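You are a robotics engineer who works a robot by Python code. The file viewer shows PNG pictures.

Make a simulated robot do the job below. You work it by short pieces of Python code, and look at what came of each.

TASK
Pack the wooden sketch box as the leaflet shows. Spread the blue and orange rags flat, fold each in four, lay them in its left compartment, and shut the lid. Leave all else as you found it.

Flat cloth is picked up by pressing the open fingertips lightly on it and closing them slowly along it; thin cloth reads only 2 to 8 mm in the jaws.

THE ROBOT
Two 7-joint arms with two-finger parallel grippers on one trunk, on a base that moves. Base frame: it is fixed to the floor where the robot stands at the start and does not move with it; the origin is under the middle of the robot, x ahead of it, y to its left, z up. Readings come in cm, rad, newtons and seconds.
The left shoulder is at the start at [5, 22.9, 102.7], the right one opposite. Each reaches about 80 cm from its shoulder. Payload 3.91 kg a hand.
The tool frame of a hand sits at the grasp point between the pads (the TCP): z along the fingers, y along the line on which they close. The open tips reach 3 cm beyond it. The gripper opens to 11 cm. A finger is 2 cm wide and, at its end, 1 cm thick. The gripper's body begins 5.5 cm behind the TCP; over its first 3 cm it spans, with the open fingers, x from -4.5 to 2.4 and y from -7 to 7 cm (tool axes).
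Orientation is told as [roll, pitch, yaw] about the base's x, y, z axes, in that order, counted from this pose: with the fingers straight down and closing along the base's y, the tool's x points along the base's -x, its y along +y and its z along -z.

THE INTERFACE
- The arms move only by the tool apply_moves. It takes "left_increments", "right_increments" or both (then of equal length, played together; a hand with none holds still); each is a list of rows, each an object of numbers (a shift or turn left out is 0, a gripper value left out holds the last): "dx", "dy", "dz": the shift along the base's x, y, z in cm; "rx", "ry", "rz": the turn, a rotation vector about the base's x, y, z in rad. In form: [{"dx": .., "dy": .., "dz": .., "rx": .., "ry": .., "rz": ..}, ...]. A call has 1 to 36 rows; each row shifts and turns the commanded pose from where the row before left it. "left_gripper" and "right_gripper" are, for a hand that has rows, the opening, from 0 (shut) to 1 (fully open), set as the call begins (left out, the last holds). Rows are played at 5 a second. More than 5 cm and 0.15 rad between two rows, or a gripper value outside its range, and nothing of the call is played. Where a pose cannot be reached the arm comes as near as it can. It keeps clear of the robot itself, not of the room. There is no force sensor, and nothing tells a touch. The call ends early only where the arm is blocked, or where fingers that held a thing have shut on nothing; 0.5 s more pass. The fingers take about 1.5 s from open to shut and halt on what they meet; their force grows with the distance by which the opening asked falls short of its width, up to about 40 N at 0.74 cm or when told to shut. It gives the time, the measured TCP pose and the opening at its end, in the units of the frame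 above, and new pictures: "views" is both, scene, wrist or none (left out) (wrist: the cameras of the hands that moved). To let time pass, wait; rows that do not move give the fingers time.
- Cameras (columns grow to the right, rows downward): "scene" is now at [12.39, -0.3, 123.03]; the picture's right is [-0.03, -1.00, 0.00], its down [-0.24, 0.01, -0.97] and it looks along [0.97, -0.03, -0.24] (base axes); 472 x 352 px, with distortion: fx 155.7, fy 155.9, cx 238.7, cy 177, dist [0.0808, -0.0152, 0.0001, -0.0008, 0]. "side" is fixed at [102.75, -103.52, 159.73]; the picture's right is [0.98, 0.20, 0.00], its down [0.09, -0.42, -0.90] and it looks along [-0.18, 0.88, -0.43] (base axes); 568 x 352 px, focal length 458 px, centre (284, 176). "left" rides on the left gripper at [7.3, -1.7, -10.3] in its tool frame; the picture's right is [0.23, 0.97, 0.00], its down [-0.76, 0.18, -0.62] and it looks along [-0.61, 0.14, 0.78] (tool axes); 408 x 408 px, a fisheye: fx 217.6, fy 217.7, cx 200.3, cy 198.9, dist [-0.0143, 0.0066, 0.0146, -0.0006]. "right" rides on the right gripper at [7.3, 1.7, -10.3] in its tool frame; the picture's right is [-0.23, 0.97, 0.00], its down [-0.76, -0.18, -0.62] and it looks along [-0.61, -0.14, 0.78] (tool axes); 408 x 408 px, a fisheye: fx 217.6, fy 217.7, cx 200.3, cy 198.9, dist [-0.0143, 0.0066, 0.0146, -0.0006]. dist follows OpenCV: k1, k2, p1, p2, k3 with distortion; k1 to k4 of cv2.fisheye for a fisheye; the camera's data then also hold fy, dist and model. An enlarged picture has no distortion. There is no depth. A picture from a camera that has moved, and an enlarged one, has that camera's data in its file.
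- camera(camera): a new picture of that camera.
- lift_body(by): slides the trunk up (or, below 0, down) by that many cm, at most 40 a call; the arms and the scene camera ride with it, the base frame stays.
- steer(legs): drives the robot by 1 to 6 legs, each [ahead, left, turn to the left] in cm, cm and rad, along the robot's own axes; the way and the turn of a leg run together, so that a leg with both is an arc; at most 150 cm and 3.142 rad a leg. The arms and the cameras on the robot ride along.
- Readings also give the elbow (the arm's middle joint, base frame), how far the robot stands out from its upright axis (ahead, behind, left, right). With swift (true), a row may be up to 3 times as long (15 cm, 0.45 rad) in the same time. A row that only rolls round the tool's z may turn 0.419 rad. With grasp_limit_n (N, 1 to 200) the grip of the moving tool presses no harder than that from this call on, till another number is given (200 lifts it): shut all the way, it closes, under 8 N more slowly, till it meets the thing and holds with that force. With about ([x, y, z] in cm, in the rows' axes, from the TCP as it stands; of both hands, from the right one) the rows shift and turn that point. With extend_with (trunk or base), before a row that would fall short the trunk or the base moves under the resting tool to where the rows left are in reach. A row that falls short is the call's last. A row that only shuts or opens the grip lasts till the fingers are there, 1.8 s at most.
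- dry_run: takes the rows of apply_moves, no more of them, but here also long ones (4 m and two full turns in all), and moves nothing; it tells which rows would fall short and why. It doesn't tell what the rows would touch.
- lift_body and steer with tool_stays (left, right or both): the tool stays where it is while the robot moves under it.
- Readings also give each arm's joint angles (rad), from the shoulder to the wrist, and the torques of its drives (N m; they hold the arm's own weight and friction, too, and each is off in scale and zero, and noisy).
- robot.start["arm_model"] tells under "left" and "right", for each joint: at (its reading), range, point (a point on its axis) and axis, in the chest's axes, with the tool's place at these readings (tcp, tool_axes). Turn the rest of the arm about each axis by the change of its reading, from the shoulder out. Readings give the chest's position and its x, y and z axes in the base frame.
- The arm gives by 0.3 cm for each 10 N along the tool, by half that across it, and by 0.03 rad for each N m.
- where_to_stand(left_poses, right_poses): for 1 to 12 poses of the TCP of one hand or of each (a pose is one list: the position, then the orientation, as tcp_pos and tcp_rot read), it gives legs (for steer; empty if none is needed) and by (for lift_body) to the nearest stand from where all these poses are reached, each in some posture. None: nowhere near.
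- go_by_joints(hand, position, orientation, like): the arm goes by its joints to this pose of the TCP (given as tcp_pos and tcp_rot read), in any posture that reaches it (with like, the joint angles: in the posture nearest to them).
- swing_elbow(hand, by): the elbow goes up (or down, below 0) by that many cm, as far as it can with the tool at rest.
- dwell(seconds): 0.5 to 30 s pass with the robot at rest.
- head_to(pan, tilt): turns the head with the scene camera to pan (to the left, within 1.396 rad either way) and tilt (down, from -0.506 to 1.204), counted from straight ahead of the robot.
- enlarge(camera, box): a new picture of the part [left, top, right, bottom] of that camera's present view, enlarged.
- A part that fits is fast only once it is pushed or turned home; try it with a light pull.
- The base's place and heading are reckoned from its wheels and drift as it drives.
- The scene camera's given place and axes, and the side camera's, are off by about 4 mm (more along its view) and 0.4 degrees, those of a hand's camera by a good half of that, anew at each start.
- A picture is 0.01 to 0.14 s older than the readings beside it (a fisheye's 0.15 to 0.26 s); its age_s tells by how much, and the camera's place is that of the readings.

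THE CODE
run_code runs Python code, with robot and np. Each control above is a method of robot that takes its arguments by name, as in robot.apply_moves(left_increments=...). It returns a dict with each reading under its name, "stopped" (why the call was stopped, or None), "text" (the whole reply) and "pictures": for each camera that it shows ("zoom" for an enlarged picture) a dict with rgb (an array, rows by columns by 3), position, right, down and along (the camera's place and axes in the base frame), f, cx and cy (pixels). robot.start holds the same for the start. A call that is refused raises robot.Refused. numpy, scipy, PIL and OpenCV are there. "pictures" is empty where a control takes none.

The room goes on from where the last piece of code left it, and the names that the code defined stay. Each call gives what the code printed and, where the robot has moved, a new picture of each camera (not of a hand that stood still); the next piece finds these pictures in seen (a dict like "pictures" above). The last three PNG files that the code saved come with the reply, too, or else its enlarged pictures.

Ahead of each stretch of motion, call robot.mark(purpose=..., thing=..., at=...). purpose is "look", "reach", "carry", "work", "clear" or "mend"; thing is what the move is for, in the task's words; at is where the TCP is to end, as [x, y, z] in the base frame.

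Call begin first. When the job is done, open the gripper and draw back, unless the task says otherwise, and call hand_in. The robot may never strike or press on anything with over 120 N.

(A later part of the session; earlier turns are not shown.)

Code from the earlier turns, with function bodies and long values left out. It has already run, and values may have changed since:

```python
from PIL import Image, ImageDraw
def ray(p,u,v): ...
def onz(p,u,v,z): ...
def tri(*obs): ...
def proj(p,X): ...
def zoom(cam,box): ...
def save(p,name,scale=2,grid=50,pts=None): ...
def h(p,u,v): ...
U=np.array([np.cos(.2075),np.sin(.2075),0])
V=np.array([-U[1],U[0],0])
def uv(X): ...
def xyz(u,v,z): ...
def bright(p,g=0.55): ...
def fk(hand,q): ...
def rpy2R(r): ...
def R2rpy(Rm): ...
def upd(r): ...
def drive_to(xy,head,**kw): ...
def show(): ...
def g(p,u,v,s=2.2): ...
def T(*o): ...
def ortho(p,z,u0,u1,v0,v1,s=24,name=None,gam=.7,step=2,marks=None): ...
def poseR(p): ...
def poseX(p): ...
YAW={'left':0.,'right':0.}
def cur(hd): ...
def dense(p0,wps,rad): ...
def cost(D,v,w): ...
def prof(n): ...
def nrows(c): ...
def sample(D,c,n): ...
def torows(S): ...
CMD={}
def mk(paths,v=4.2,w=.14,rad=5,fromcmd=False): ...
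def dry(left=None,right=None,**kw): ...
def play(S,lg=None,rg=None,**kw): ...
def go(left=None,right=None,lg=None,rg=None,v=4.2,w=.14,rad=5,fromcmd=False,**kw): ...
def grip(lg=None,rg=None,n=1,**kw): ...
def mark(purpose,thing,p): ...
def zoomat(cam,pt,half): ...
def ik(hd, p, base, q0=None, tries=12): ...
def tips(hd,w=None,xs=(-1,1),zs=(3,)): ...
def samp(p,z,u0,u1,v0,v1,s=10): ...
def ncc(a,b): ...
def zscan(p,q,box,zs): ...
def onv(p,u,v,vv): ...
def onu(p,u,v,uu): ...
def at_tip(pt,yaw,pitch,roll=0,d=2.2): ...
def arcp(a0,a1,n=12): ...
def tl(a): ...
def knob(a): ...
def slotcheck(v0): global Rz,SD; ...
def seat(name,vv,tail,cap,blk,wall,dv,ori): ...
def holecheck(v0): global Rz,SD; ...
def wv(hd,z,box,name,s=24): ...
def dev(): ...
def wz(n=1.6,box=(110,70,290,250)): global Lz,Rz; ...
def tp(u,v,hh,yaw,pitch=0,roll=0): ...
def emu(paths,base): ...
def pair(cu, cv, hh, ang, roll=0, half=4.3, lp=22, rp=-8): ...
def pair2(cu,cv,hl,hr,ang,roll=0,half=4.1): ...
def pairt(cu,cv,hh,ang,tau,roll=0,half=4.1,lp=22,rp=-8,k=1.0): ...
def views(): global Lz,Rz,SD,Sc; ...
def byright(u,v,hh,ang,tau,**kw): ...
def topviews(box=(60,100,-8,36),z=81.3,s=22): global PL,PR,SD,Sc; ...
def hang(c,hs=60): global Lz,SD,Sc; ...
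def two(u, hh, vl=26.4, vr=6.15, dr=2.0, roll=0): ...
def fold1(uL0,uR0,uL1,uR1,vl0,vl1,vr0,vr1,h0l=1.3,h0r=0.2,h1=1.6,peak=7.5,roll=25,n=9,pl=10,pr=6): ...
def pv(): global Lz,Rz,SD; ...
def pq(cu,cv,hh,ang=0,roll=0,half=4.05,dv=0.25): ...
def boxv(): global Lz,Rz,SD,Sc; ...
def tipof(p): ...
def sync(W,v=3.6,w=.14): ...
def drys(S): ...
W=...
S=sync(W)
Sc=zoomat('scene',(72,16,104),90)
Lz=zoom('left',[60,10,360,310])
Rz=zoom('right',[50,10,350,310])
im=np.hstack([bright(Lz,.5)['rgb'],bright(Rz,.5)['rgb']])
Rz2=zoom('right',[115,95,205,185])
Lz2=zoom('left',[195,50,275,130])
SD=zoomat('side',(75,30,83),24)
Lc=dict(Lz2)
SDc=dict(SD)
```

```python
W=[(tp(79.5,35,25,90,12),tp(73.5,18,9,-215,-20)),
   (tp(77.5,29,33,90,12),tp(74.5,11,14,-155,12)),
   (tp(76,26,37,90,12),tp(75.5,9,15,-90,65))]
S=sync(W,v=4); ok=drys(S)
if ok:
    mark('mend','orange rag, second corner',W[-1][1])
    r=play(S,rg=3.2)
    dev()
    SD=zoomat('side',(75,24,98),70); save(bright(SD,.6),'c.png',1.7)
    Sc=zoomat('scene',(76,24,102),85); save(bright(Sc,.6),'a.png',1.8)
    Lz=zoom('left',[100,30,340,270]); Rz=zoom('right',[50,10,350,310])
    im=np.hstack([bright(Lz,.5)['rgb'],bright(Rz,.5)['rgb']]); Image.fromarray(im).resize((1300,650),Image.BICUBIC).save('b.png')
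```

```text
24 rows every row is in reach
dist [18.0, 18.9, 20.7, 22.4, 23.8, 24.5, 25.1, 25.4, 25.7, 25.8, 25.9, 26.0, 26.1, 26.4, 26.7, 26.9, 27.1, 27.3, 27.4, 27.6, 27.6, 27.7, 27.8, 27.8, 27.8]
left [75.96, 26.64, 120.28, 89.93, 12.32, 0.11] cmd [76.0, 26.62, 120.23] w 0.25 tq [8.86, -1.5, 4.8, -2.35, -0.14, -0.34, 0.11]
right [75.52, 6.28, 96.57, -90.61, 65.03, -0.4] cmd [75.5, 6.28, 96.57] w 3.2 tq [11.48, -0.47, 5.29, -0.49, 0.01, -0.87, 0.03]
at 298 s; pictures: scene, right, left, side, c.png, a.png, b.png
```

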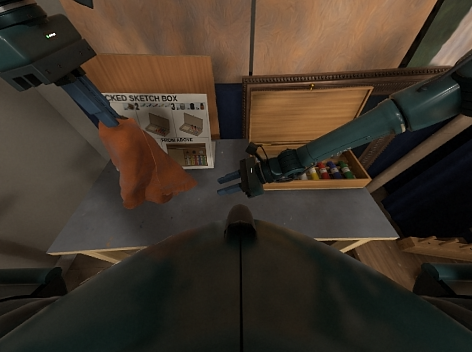

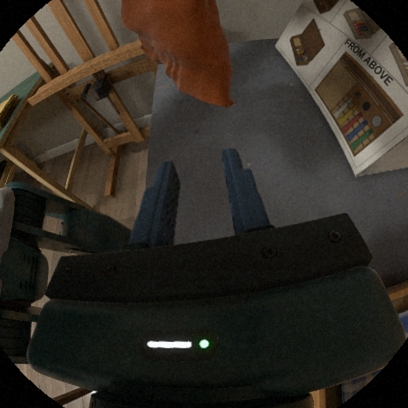

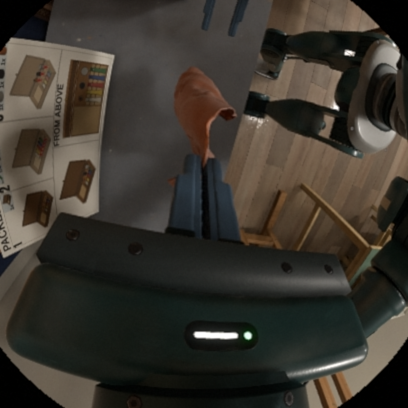

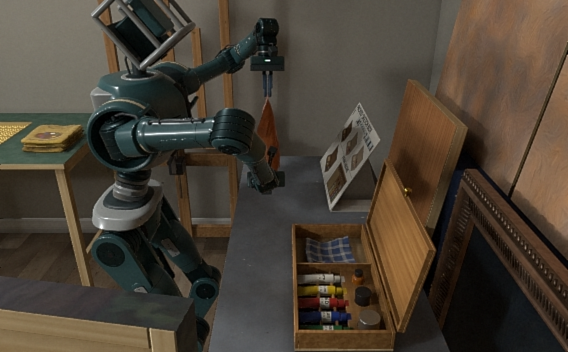

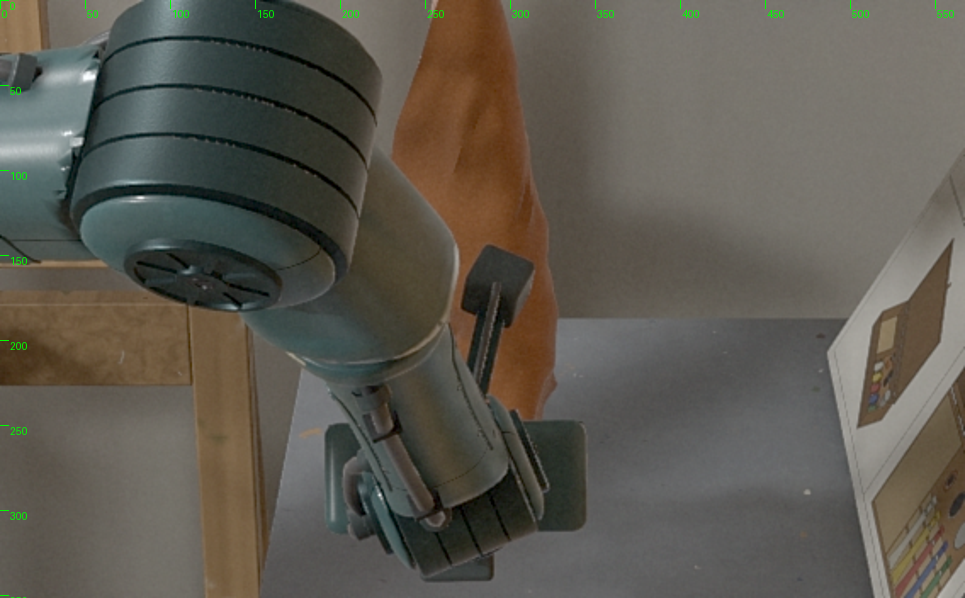

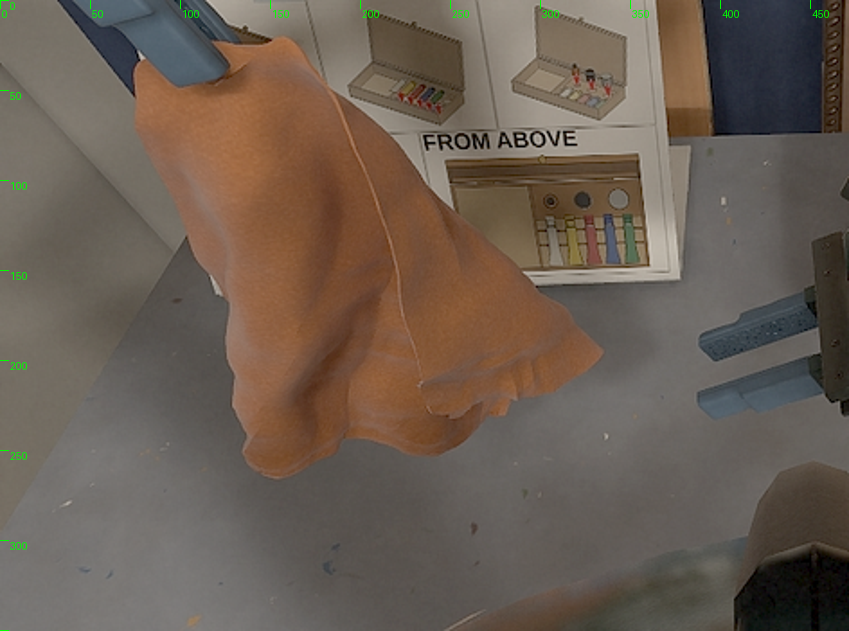

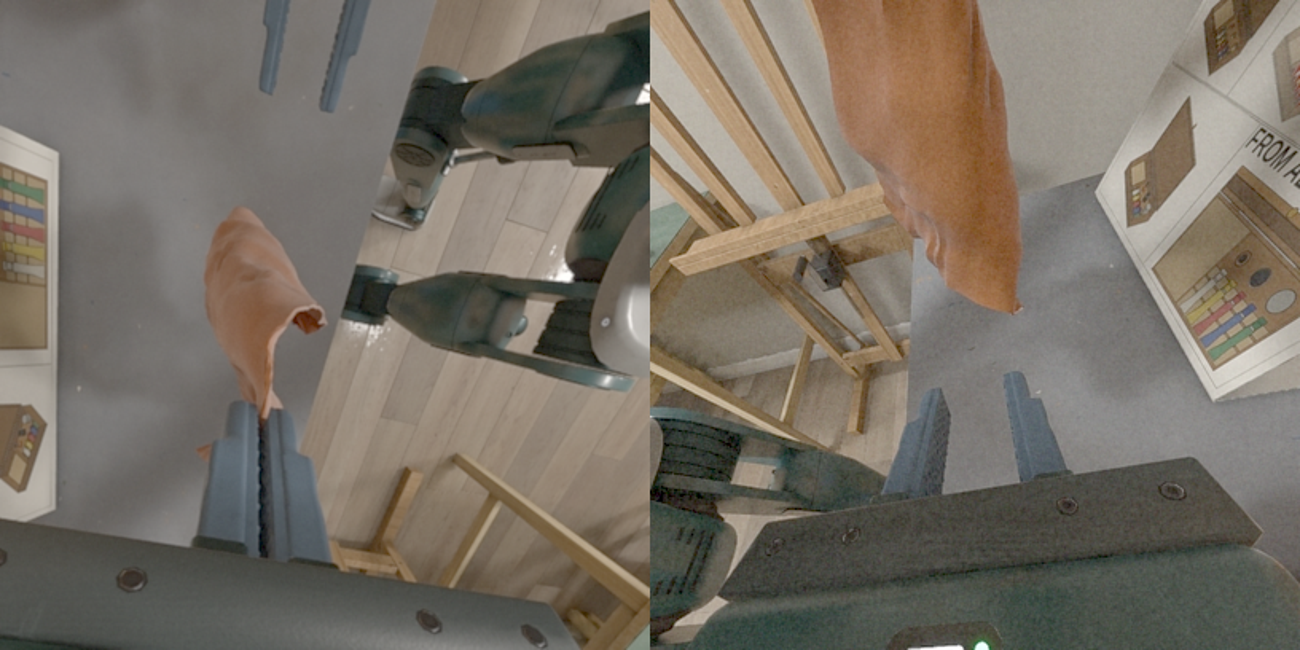

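```python
s=650/408
Sc2=zoomat('scene',(73,22,96),36); save(bright(Sc2,.6),'a.png',1.9)
Lz2=zoom('left',[200,95,310,205]); save(bright(Lz2,.5),'b.png',2)
Rz2=zoom('right',[110,0,250,140]); save(bright(Rz2,.5),'c.png',1.7)
X,e=tri(g(Sc,603,352,1.8),g(Lz,241,208,s),g(Rz,364,313,s)); print('ridge',uv(X),e)
X,e=tri(g(Sc,421,385,1.8),g(Lz,324,322,s)); print('B',uv(X),e)
X,e=tri(g(Sc,432,412,1.8),g(Lz,308,333,s)); print('B',uv(X),e)
```

```text
ridge [78.57 15.81 94.14] [0.49, 0.58, 0.12]
B [ 71.25  22.3  102.14] [0.34, 0.34]
B [71.64 23.24 98.98] [0.56, 0.56]
at 299 s; pictures: a.png, b.png, c.png
```

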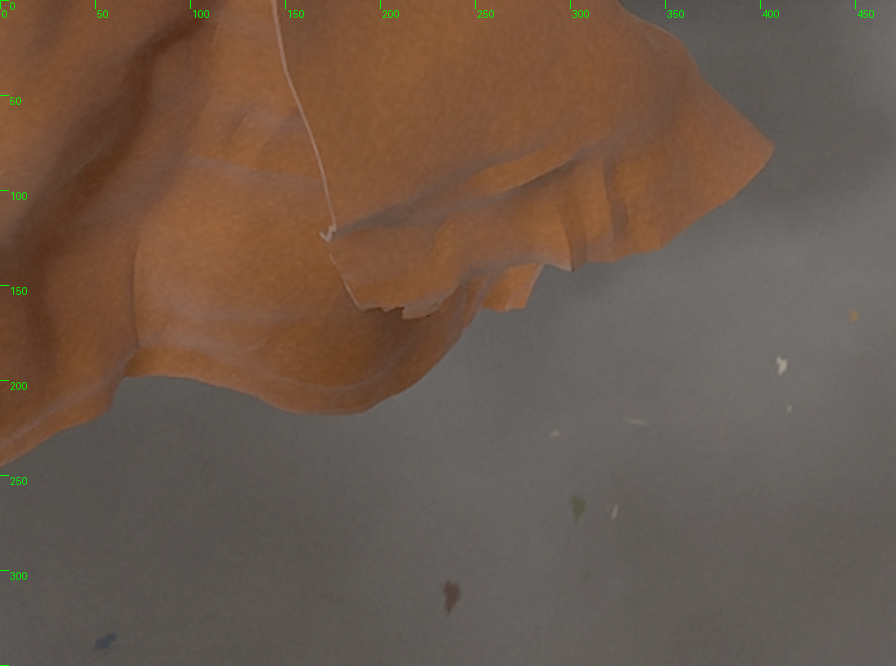

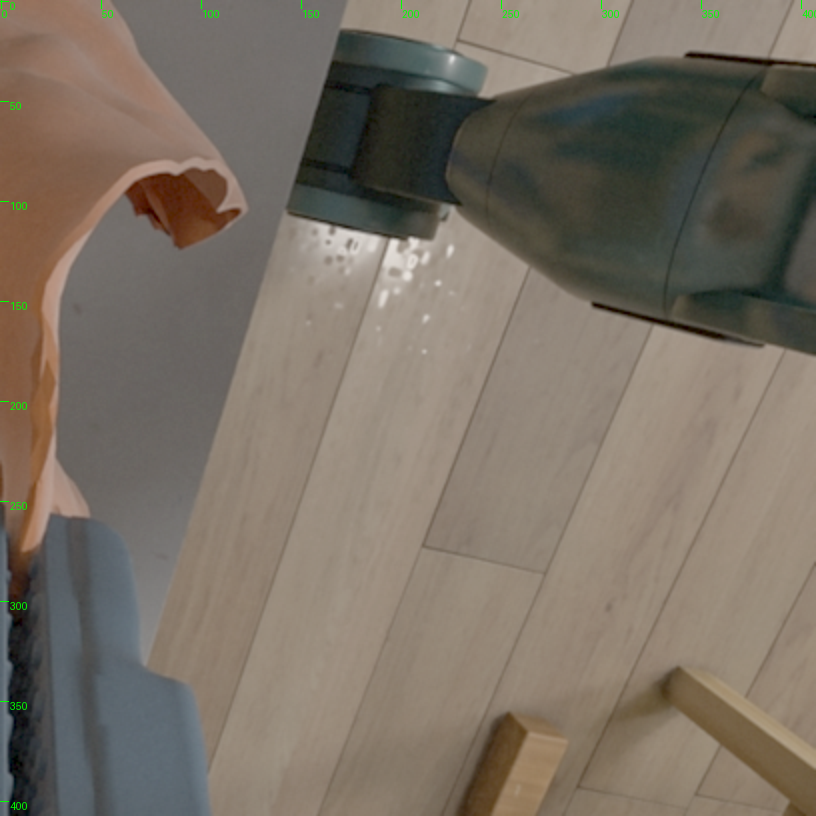

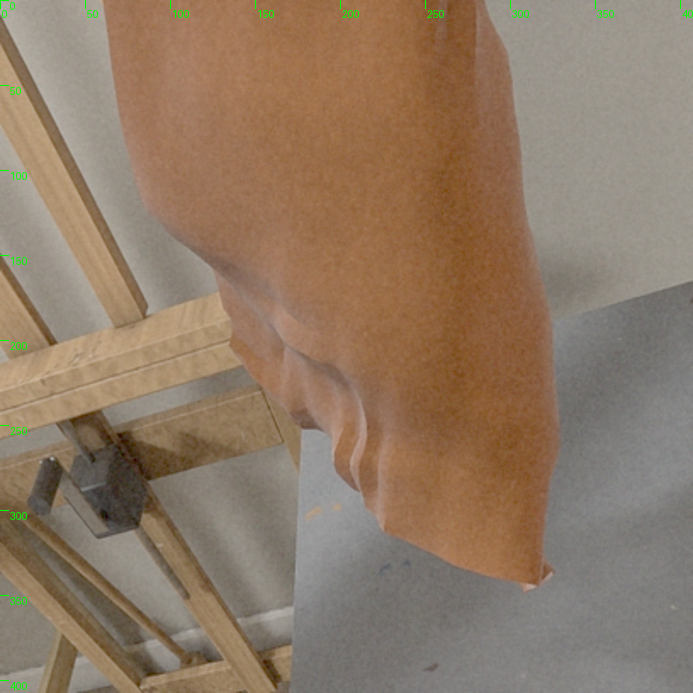

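```python
W=[(tp(74.5,23.5,37,160,6),tp(77,8,16.5,-90,68)),(tp(73,20.5,37,225,3),tp(78.5,9,18,-90,72))]
S=sync(W,v=4); ok=drys(S)
if ok:
    mark('mend','orange rag, second corner',W[-1][1])
    r=play(S)
    dev()
    SD=zoomat('side',(75,20,100),50); save(bright(SD,.6),'c.png',1.7)
    Sc=zoomat('scene',(76,18,102),65); save(bright(Sc,.6),'a.png',1.8)
    Lz=zoom('left',[100,30,340,270]); Rz=zoom('right',[80,0,320,240])
    im=np.hstack([bright(Lz,.5)['rgb'],bright(Rz,.5)['rgb']]); Image.fromarray(im).resize((1300,650),Image.BICUBIC).save('b.png')
```

```text
18 rows every row is in reach
dist [27.8, 27.8, 27.6, 27.4, 27.2, 27.0, 26.7, 26.5, 26.2, 25.9, 25.6, 25.3, 25.0, 24.6, 24.2, 23.9, 23.5, 23.1, 22.9]
left [72.99, 20.44, 120.23, 225.1, 2.58, -0.29] cmd [72.89, 20.39, 120.3] w 0.25 tq [8.65, -2.5, 4.38, -3.68, -0.21, 0.05, 0.11]
right [78.55, 6.22, 99.19, -88.78, 71.79, 1.03] cmd [78.5, 6.15, 99.23] w 3.2 tq [12.09, 0.1, 5.47, -0.28, 0.2, -0.82, -0.04]
at 304 s; pictures: scene, right, left, side, c.png, a.png, b.png
```

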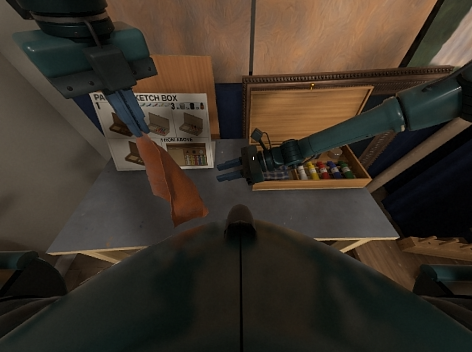

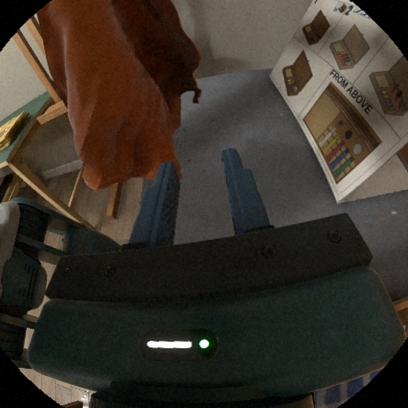

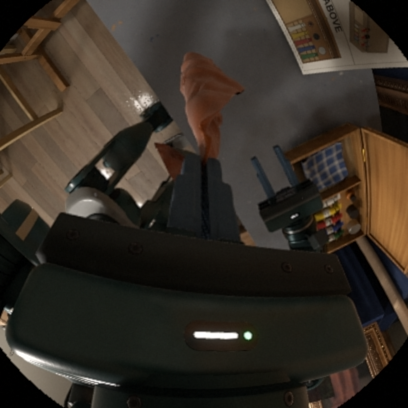

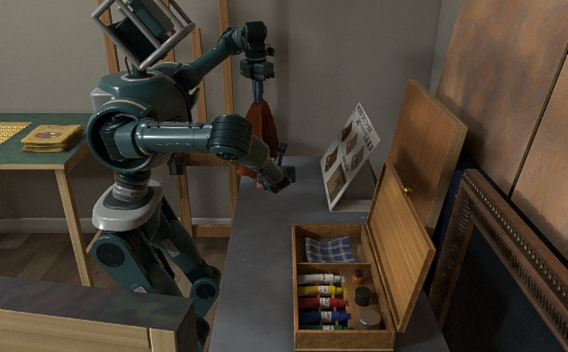

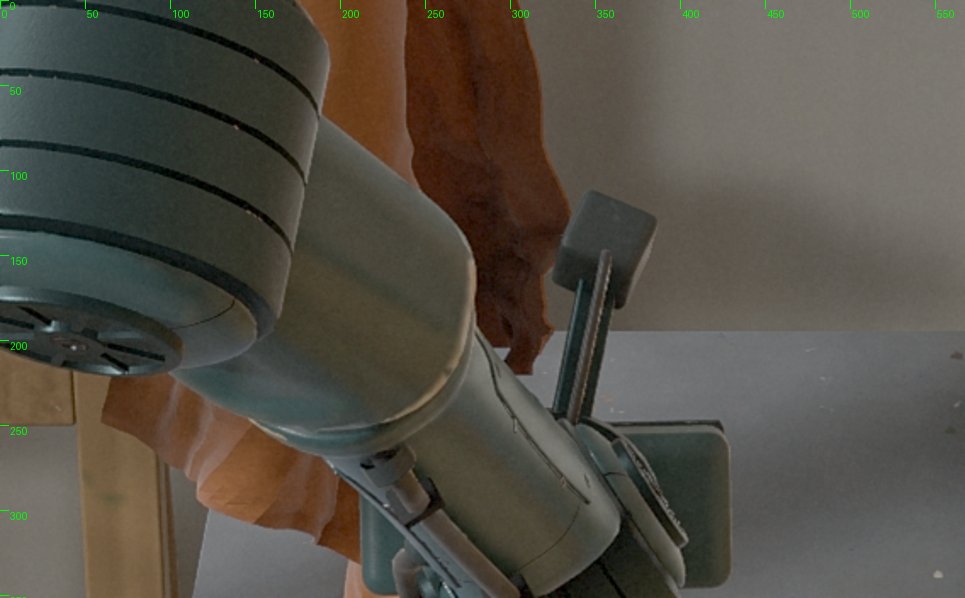

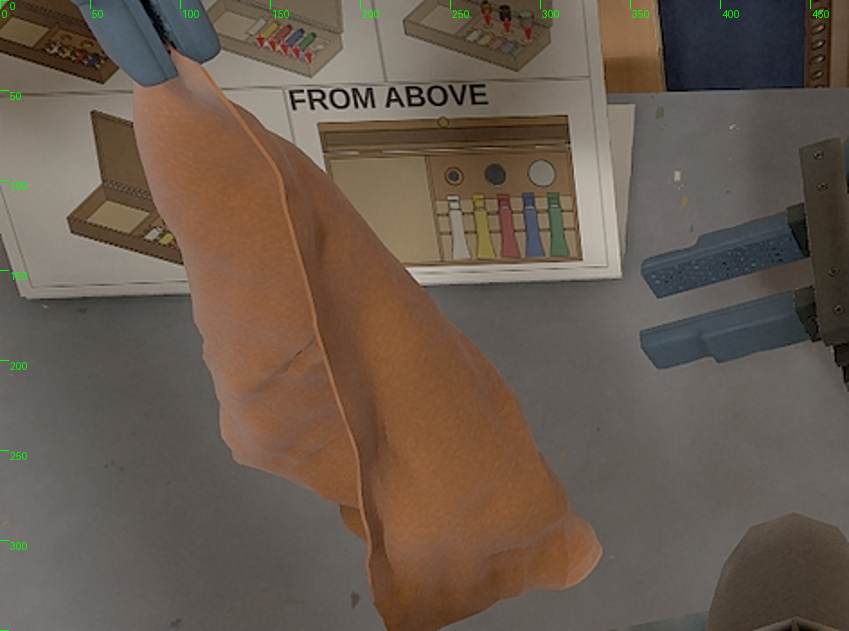

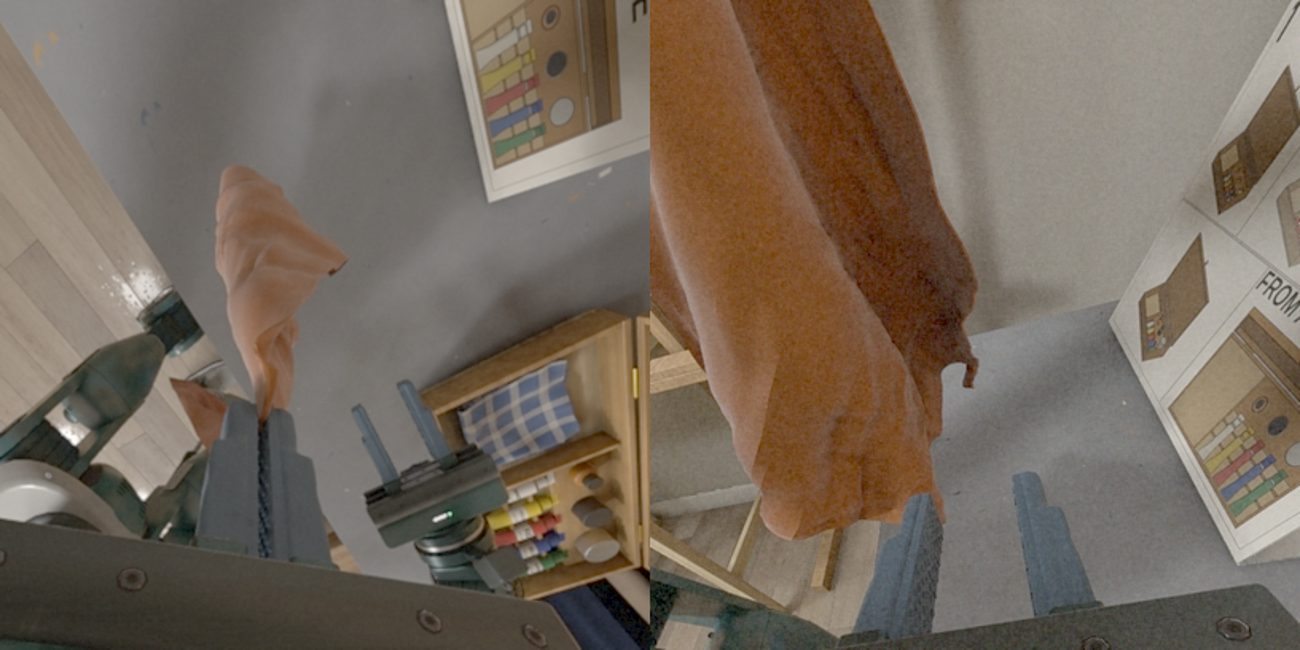

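```python
s=650/408
SDc=dict(SD); SDc['position']=np.array(SD['position'])+1.3*U-.3*V-np.array([0,0,.45])
Lz2=zoom('left',[170,45,260,135]); save(bright(Lz2,.5),'b.png',2)
Rz2=zoom('right',[145,35,225,115]); save(bright(Rz2,.4),'a.png',2)
Lc=dict(Lz); Lc['position']=np.array(Lz['position'])-0.3*U-0.5*V
for nm,a,b,c in [('tip',(320,387),(333,275),(525,373)),('bump',(326,280),(347,261),(569,215)),('knee',(327,360),(340,268),(553,330))]:
    X,e=tri(g(Rz,*a,s),g(Lc,*b,s)); print(nm,'RL',uv(X),e)
    X,e=tri(g(Rz,*a,s),g(SDc,*c,1.7)); print(nm,'RS',uv(X),e)
    X,e=tri(g(Lc,*b,s),g(SDc,*c,1.7)); print(nm,'LS',uv(X),e)
X,e=tri(g(Lc,171,379,s),g(SDc,101,420,1.7)); print('C',uv(X),e)
for z in (94,96,98,100): print(z,uv(onz(*g(Lc,235,167,s),z)),uv(onz(*g(Lc,305,225,s),z)),uv(onz(*g(Lc,340,268,s),z)))
```

```text
tip RL [78.76 18.72 97.39] [0.17, 0.17]
tip RS [78.09 21.87 95.6 ] [0.27, 0.27]
tip LS [78.42 18.68 97.16] [0.52, 0.52]
bump RL [ 79.86  19.99 101.97] [0.18, 0.18]
bump RS [79.69 29.19 98.84] [0.3, 0.3]
bump LS [ 79.53  20.09 102.48] [0.08, 0.08]
knee RL [79.38 19.14 98.59] [0.08, 0.08]
knee RS [79.05 20.87 97.74] [0.19, 0.19]
knee LS [79.17 19.13 98.58] [0.28, 0.28]
C [62.87 18.47 95.5 ] [0.17, 0.17]
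94 [76.18 28.14 94.  ] [78.84 22.32 94.  ] [79.89 18.17 94.  ]
96 [76.19 28.02 96.  ] [78.7  22.52 96.  ] [79.7  18.59 96.  ]
98 [76.2  27.91 98.  ] [78.57 22.72 98.  ] [79.51 19.02 98.  ]
100 [ 76.21  27.79 100.  ] [ 78.43  22.92 100.  ] [ 79.32  19.44 100.  ]
at 305 s; pictures: b.png, a.png
```

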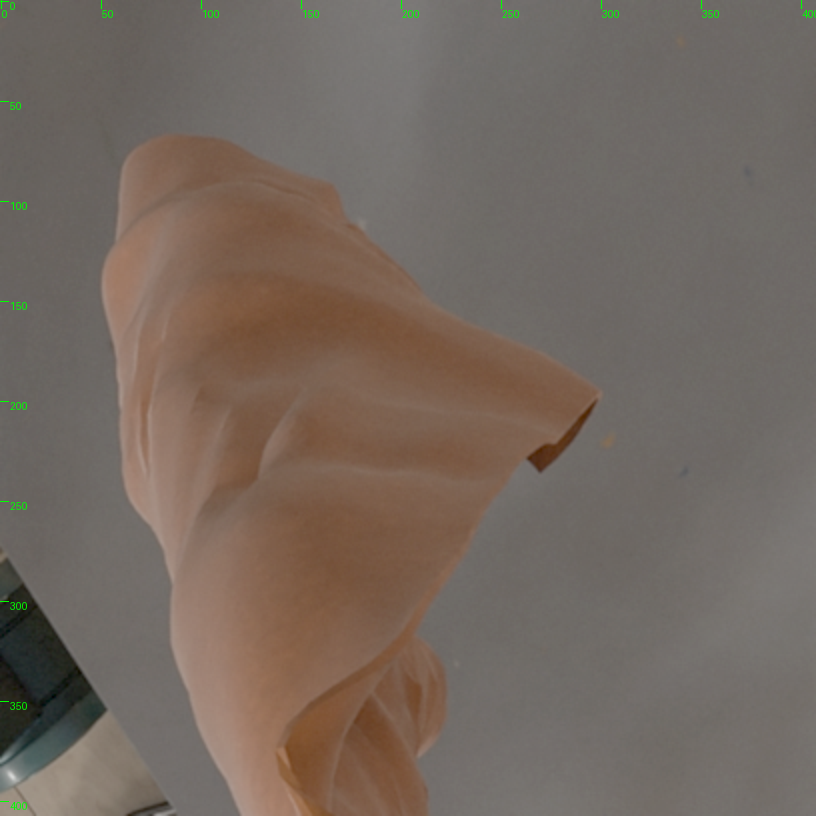

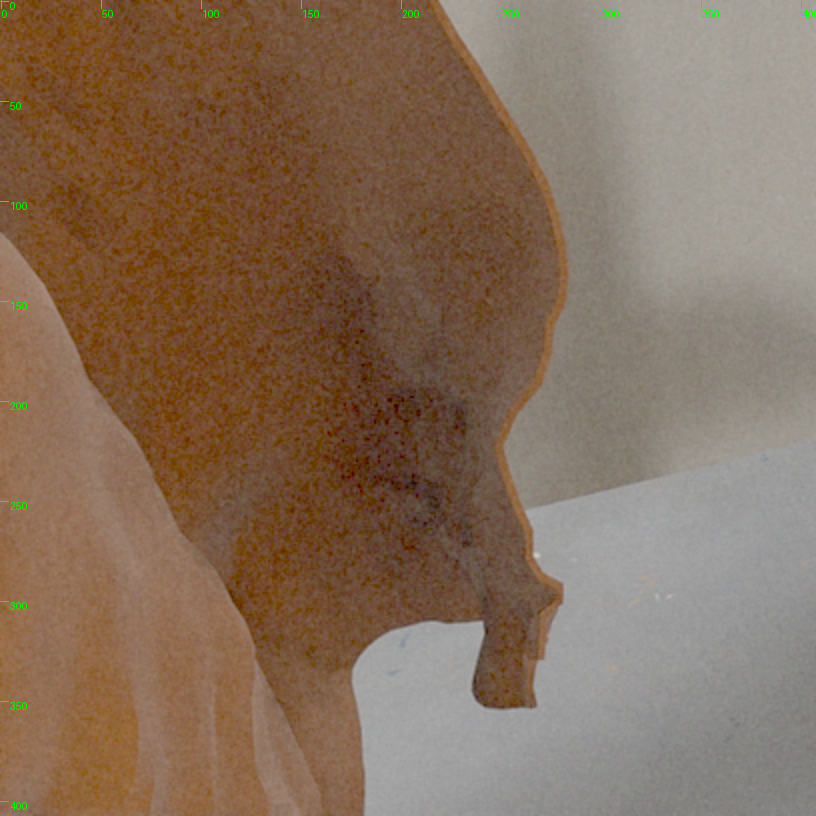

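```python
for v_ in (15,17,19,21): print(v_,np.round(onv(*g(Rz,285,440,s),v_),1))
R=[tp(79.1,15,19.3,-87,76),tp(78.7,21.2,17.9,-85,76)]
r=dry(None,R,v=2.6,rad=2)
if 'every row' in r['text']:
    mark('mend','orange rag, second corner',R[-1])
    r=go(None,R,rg=2.8,v=2.6,rad=2)
    dev()
    Lz2=zoom('left',[170,45,270,145]); save(bright(Lz2,.5),'b.png',1.8)
    Rz2=zoom('right',[130,70,270,210]); save(bright(Rz2,.4),'a.png',1.8)
    Sc=zoomat('scene',(77,19,100),40); save(bright(Sc,.6),'c.png',1.6)
```

```text
15 [76.3 15.  97.1]
17 [75.9 17.  95.6]
19 [75.4 19.  94.1]
21 [74.9 21.  92.6]
7 rows: every row is in reach
left [72.98, 20.44, 120.2, 224.93, 2.58, -0.29] cmd [72.89, 20.39, 120.3] w 0.25 tq [8.93, -1.59, 4.48, -3.48, -0.27, -0.04, 0.14]
right [78.92, 18.24, 98.97, -86.37, 76.09, -1.49] cmd [78.95, 18.3, 98.93] w 2.8 tq [12.86, 0.66, 5.99, -0.72, 0.31, -0.74, -0.04]
at 307 s; pictures: scene, right, side, b.png, a.png, c.png
```

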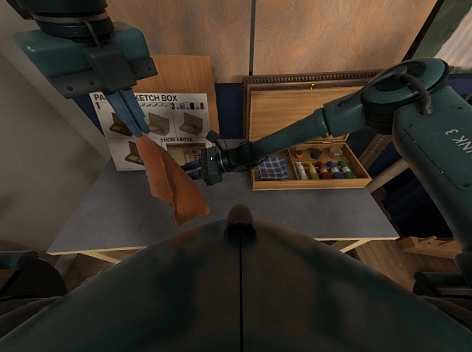

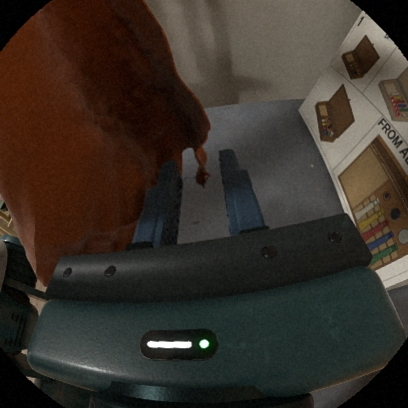

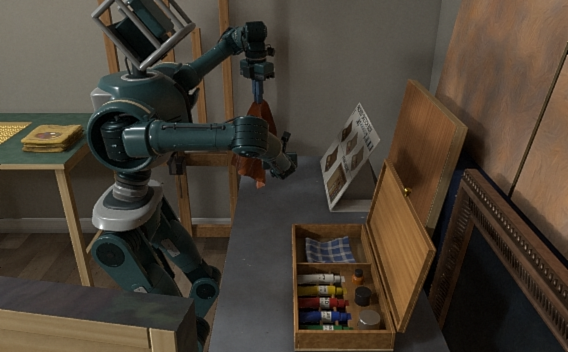

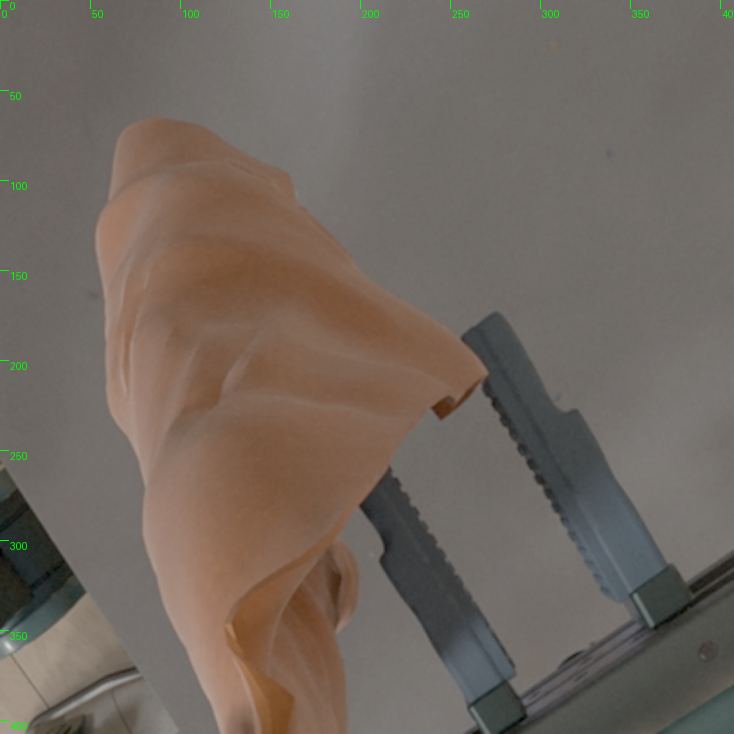

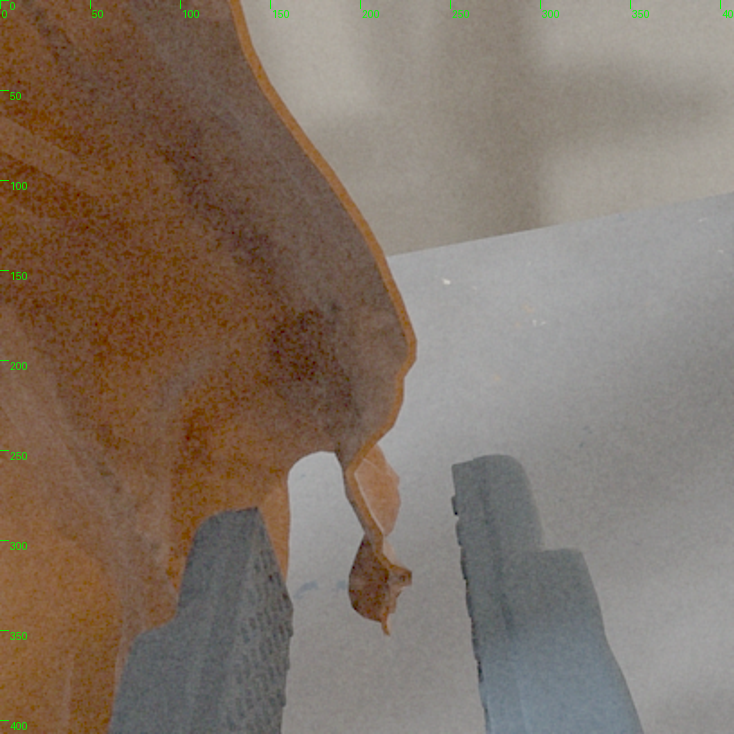

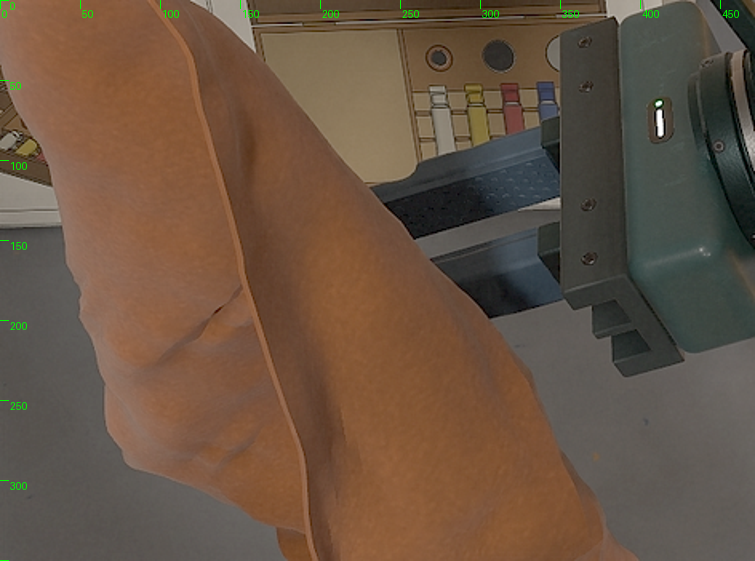

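```python
Lc=dict(Lz2); Lc['position']=np.array(Lz2['position'])-0.3*U-0.5*V
X,e=tri(g(Rz2,388,634,1.8),g(Lc,441,419,1.8)); p=cur('right'); print(uv(X),e,'tool',(poseR(p).T@(X-poseX(p))).round(2))
X,e=tri(g(Rz2,415,350,1.8),g(Lc,488,374,1.8)); print(uv(X),e,'tool',(poseR(p).T@(X-poseX(p))).round(2))
grip(rg=0,grasp_limit_n=200)
print(tipof(cur('left')),tipof(cur('right')),np.linalg.norm(tipof(cur('left'))-tipof(cur('right'))))
Lz2=zoom('left',[170,45,270,145]); save(bright(Lz2,.5),'b.png',1.8)
Rz2=zoom('right',[130,70,270,210]); save(bright(Rz2,.4),'a.png',1.8)
W=[(tp(73,23,36,185,8),tp(76.5,14.5,20.5,-87,62)),
   (tp(72.5,25,34,138,17),tp(74,9,25.5,-89,38)),
   (tp(72,26,31,90,25),tp(72,7.2,31,-90,12))]
S=sync(W); ok=drys(S)
```

```text
[78.77 19.14 97.88] [0.14, 0.14] tool [-0.84 -0.06  1.14]
[ 79.85  20.19 101.74] [0.2, 0.2] tool [3.14 1.08 1.14]
widths 0.25 0.17
[73.06615351 20.56220226 36.9032109 ] [78.65144454 21.15455247 17.93899015] 19.778473731087917
19 rows every row is in reach
dist [19.8, 19.5, 19.0, 18.6, 18.3, 18.1, 18.0, 17.9, 18.0, 18.0, 18.1, 18.2, 18.2, 18.1, 18.0, 18.1, 18.2, 18.4, 18.6, 18.8]
at 308 s; pictures: scene, right, side, b.png, a.png
```

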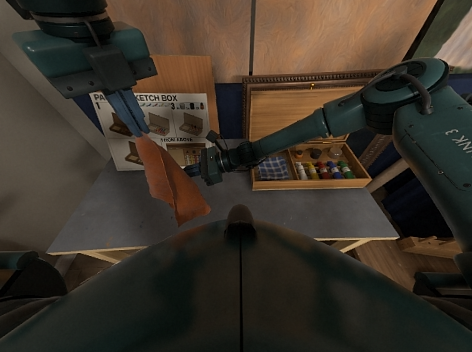

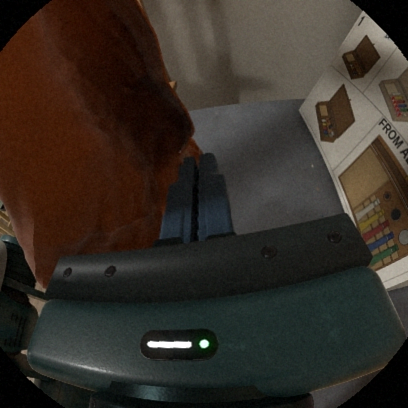

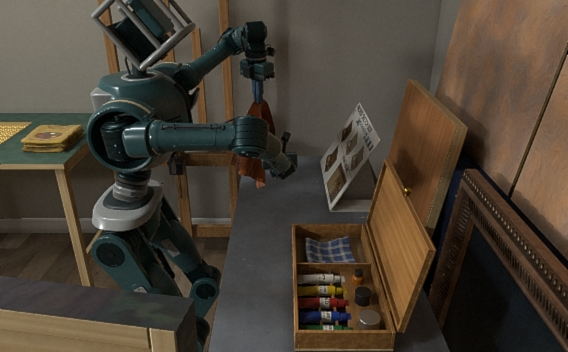

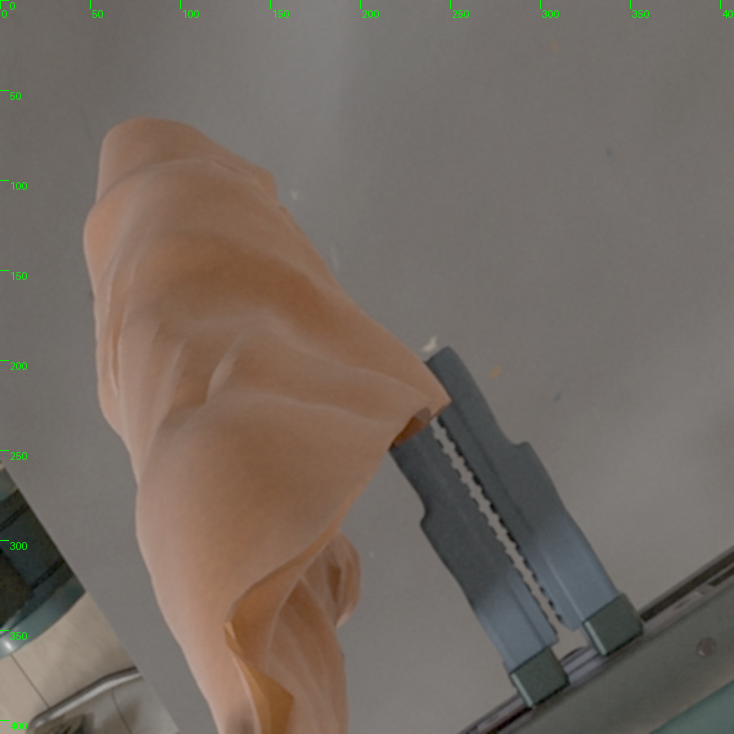

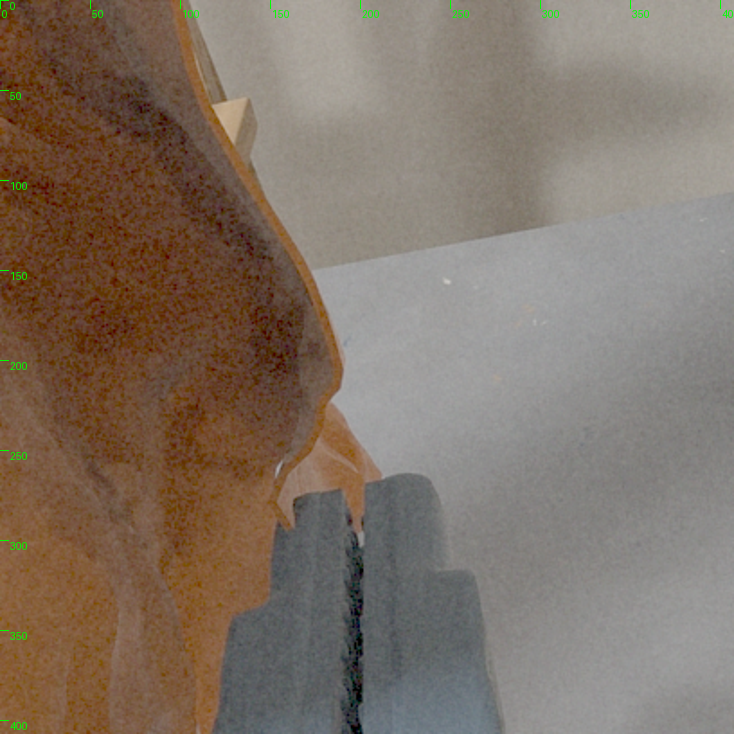

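```python
mark('work','orange rag, spread',W[-1][1])
r=play(S)
dev()
def hv():
    global SD,Sc,Lz,Rz
    c=(cur('left')[:3]+cur('right')[:3])/2-[0,0,14]
    SD=zoomat('side',c,75); save(bright(SD,.6),'c.png',1.7)
    Sc=zoomat('scene',c+[0,0,5],85); save(bright(Sc,.6),'a.png',1.8)
    Lz=zoom('left',[60,0,360,300]); Rz=zoom('right',[50,0,350,300])
    im=np.hstack([bright(Lz,.5)['rgb'],bright(Rz,.5)['rgb']]); Image.fromarray(im).resize((1300,650),Image.BICUBIC).save('b.png')
hv()
```

```text
left [71.97, 27.22, 114.02, 89.98, 25.1, 0.11] cmd [72.0, 27.27, 114.02] w 0.25 tq [6.51, -0.94, 4.97, -1.73, 0.12, -0.37, 0.0]
right [72.0, 6.6, 114.18, -89.7, 12.03, 0.0] cmd [72.0, 6.58, 114.23] w 0.17 tq [6.65, 6.79, -0.37, -4.99, 0.15, 0.15, 0.0]
at 314 s; pictures: scene, right, left, side, c.png, a.png, b.png
```

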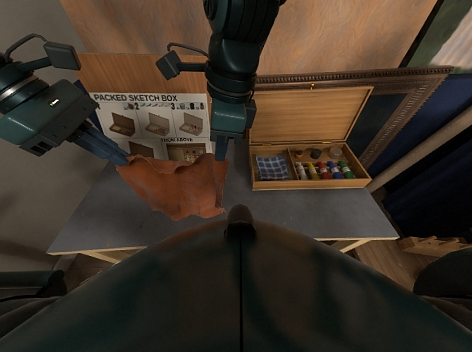

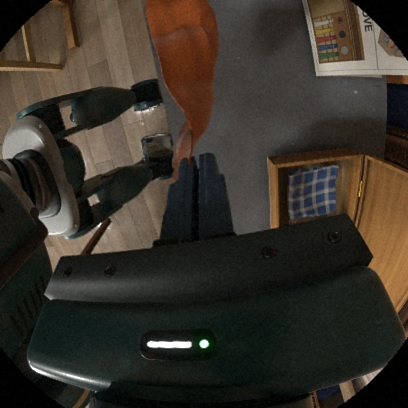

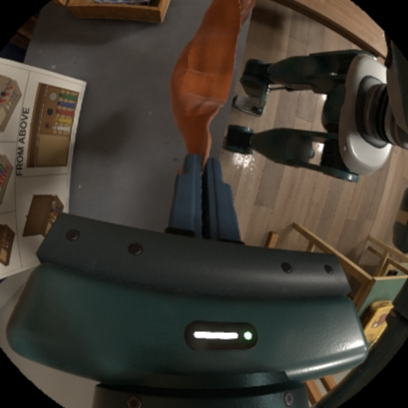

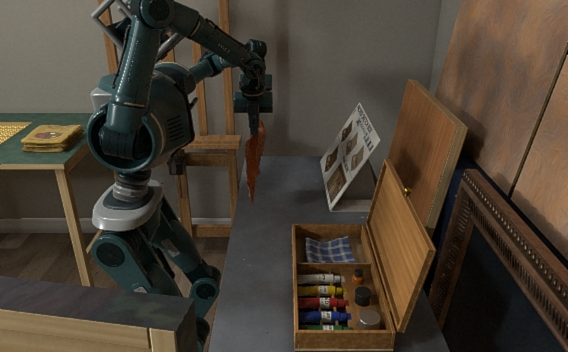

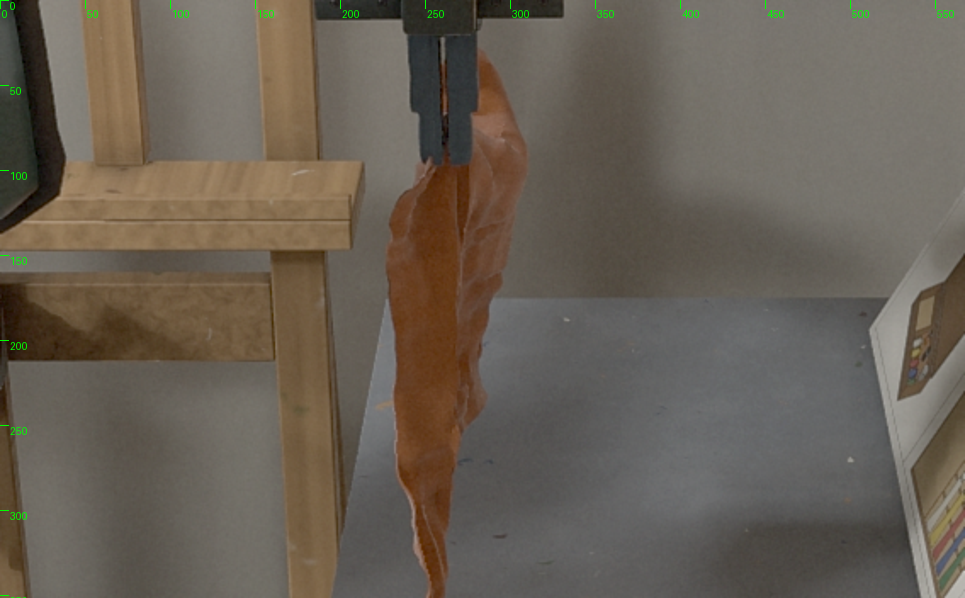

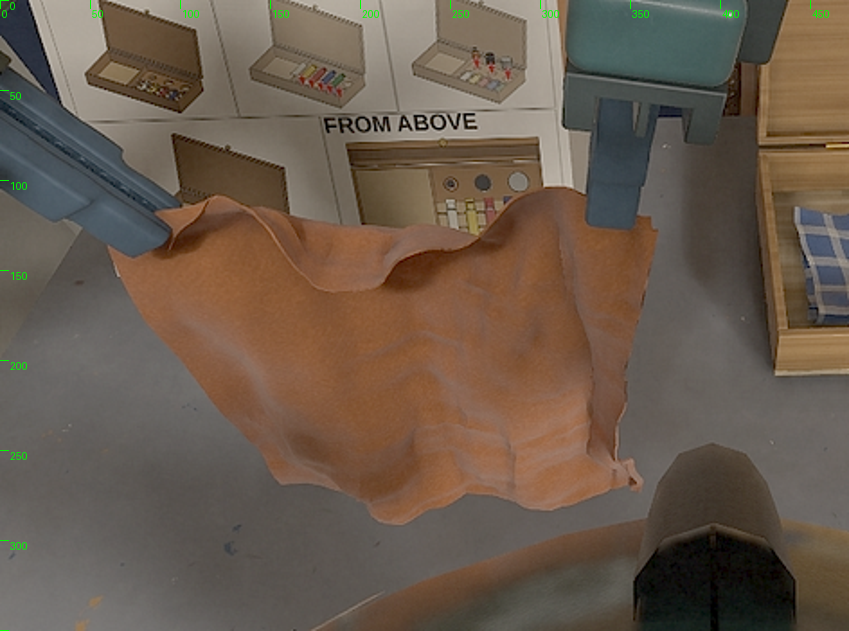

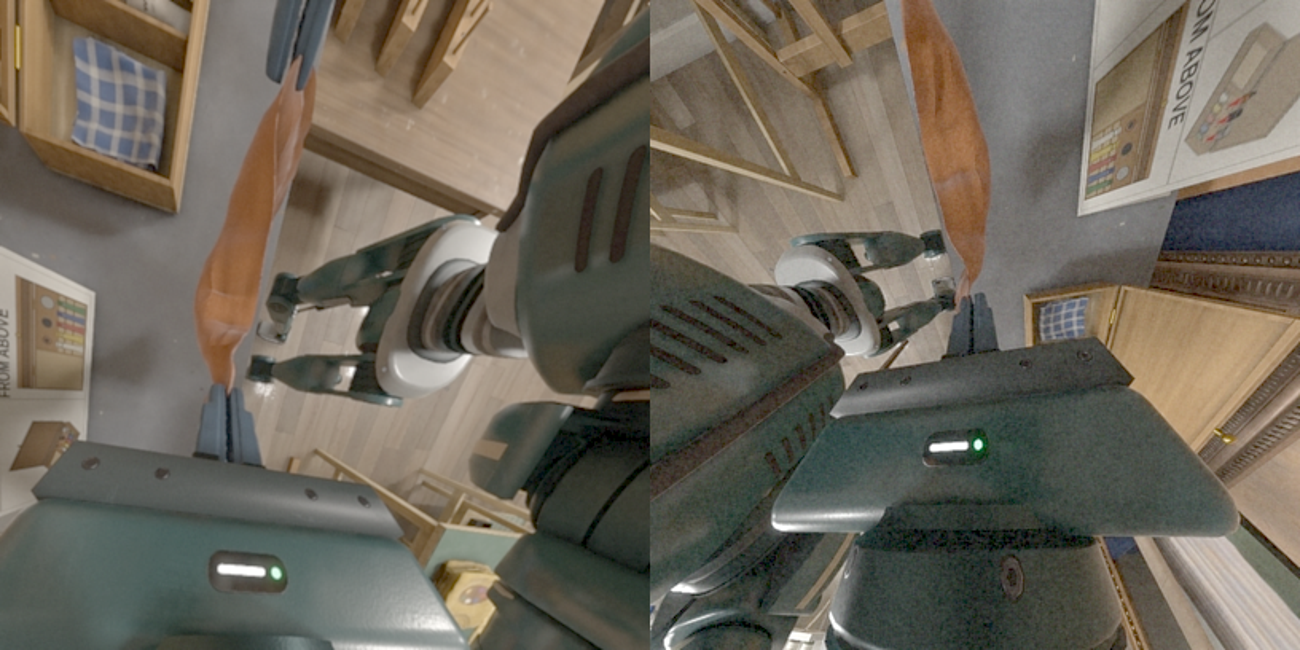

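```python
for nm,(x,y) in dict(C=(278,483),D=(640,490),D2=(618,460),b1=(395,522),b2=(470,492),b3=(550,508),tl=(110,248),tr=(657,230),e1=(215,197),e2=(265,225),e3=(315,288),e4=(375,287),e5=(400,258),e6=(475,240),e7=(520,192),e8=(580,190)).items():
    print(nm,[np.round(onu(*g(Sc,x,y,1.8),u),1).tolist() for u in (70.5,72.5,74.5)])
SD=zoomat('side',(71,14,90),50); save(bright(SD,.6),'c.png',1.7)
Sc2=zoomat('scene',(72,6,88),30); save(bright(Sc2,.6),'a.png',1.8)
show()
```

```text
C [[70.5, 28.2, 91.8], [72.5, 30.4, 88.0], [74.5, 32.5, 84.1]]
D [[70.5, 7.2, 88.4], [72.5, 7.5, 84.2], [74.5, 7.7, 80.0]]
D2 [[70.5, 8.2, 92.5], [72.5, 8.6, 88.7], [74.5, 8.9, 84.9]]
b1 [[70.5, 23.3, 85.6], [72.5, 25.0, 81.2], [74.5, 26.8, 76.8]]
b2 [[70.5, 17.6, 89.3], [72.5, 18.8, 85.3], [74.5, 20.0, 81.2]]
b3 [[70.5, 13.1, 86.4], [72.5, 14.0, 82.1], [74.5, 14.8, 77.8]]
tl [[70.5, 26.2, 111.9], [72.5, 28.1, 109.9], [74.5, 30.1, 107.8]]
tr [[70.5, 5.0, 111.6], [72.5, 5.0, 109.6], [74.5, 5.1, 107.5]]
e1 [[70.5, 21.0, 114.3], [72.5, 22.5, 112.5], [74.5, 24.0, 110.7]]
e2 [[70.5, 19.9, 112.8], [72.5, 21.3, 110.8], [74.5, 22.7, 108.9]]
e3 [[70.5, 19.4, 109.0], [72.5, 20.8, 106.7], [74.5, 22.2, 104.4]]
e4 [[70.5, 17.0, 108.9], [72.5, 18.1, 106.6], [74.5, 19.3, 104.3]]
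e5 [[70.5, 15.4, 110.6], [72.5, 16.4, 108.5], [74.5, 17.4, 106.4]]
e6 [[70.5, 12.2, 111.5], [72.5, 12.9, 109.4], [74.5, 13.6, 107.4]]
e7 [[70.5, 10.0, 114.0], [72.5, 10.5, 112.1], [74.5, 11.0, 110.3]]
e8 [[70.5, 7.7, 114.0], [72.5, 8.0, 112.1], [74.5, 8.4, 110.3]]
left uv [ 71.97  27.22 114.02] rot [0.002, 0.438, 1.778] w 0.25 q [1.714, 1.379, -1.295, 2.206, -1.035, 1.527, -0.602] el [ 53.59  56.98 121.42]
right uv [ 72.     6.6  114.18] rot [0.0, 0.21, -1.358] w 0.17 q [2.925, -0.241, -2.543, 1.88, -2.813, -0.859, 1.943] el [ 50.05 -10.32 148.6 ]
base [ 38.17   4.74 119.79] -0.059 t 313.2
at 314 s; pictures: c.png, a.png
```

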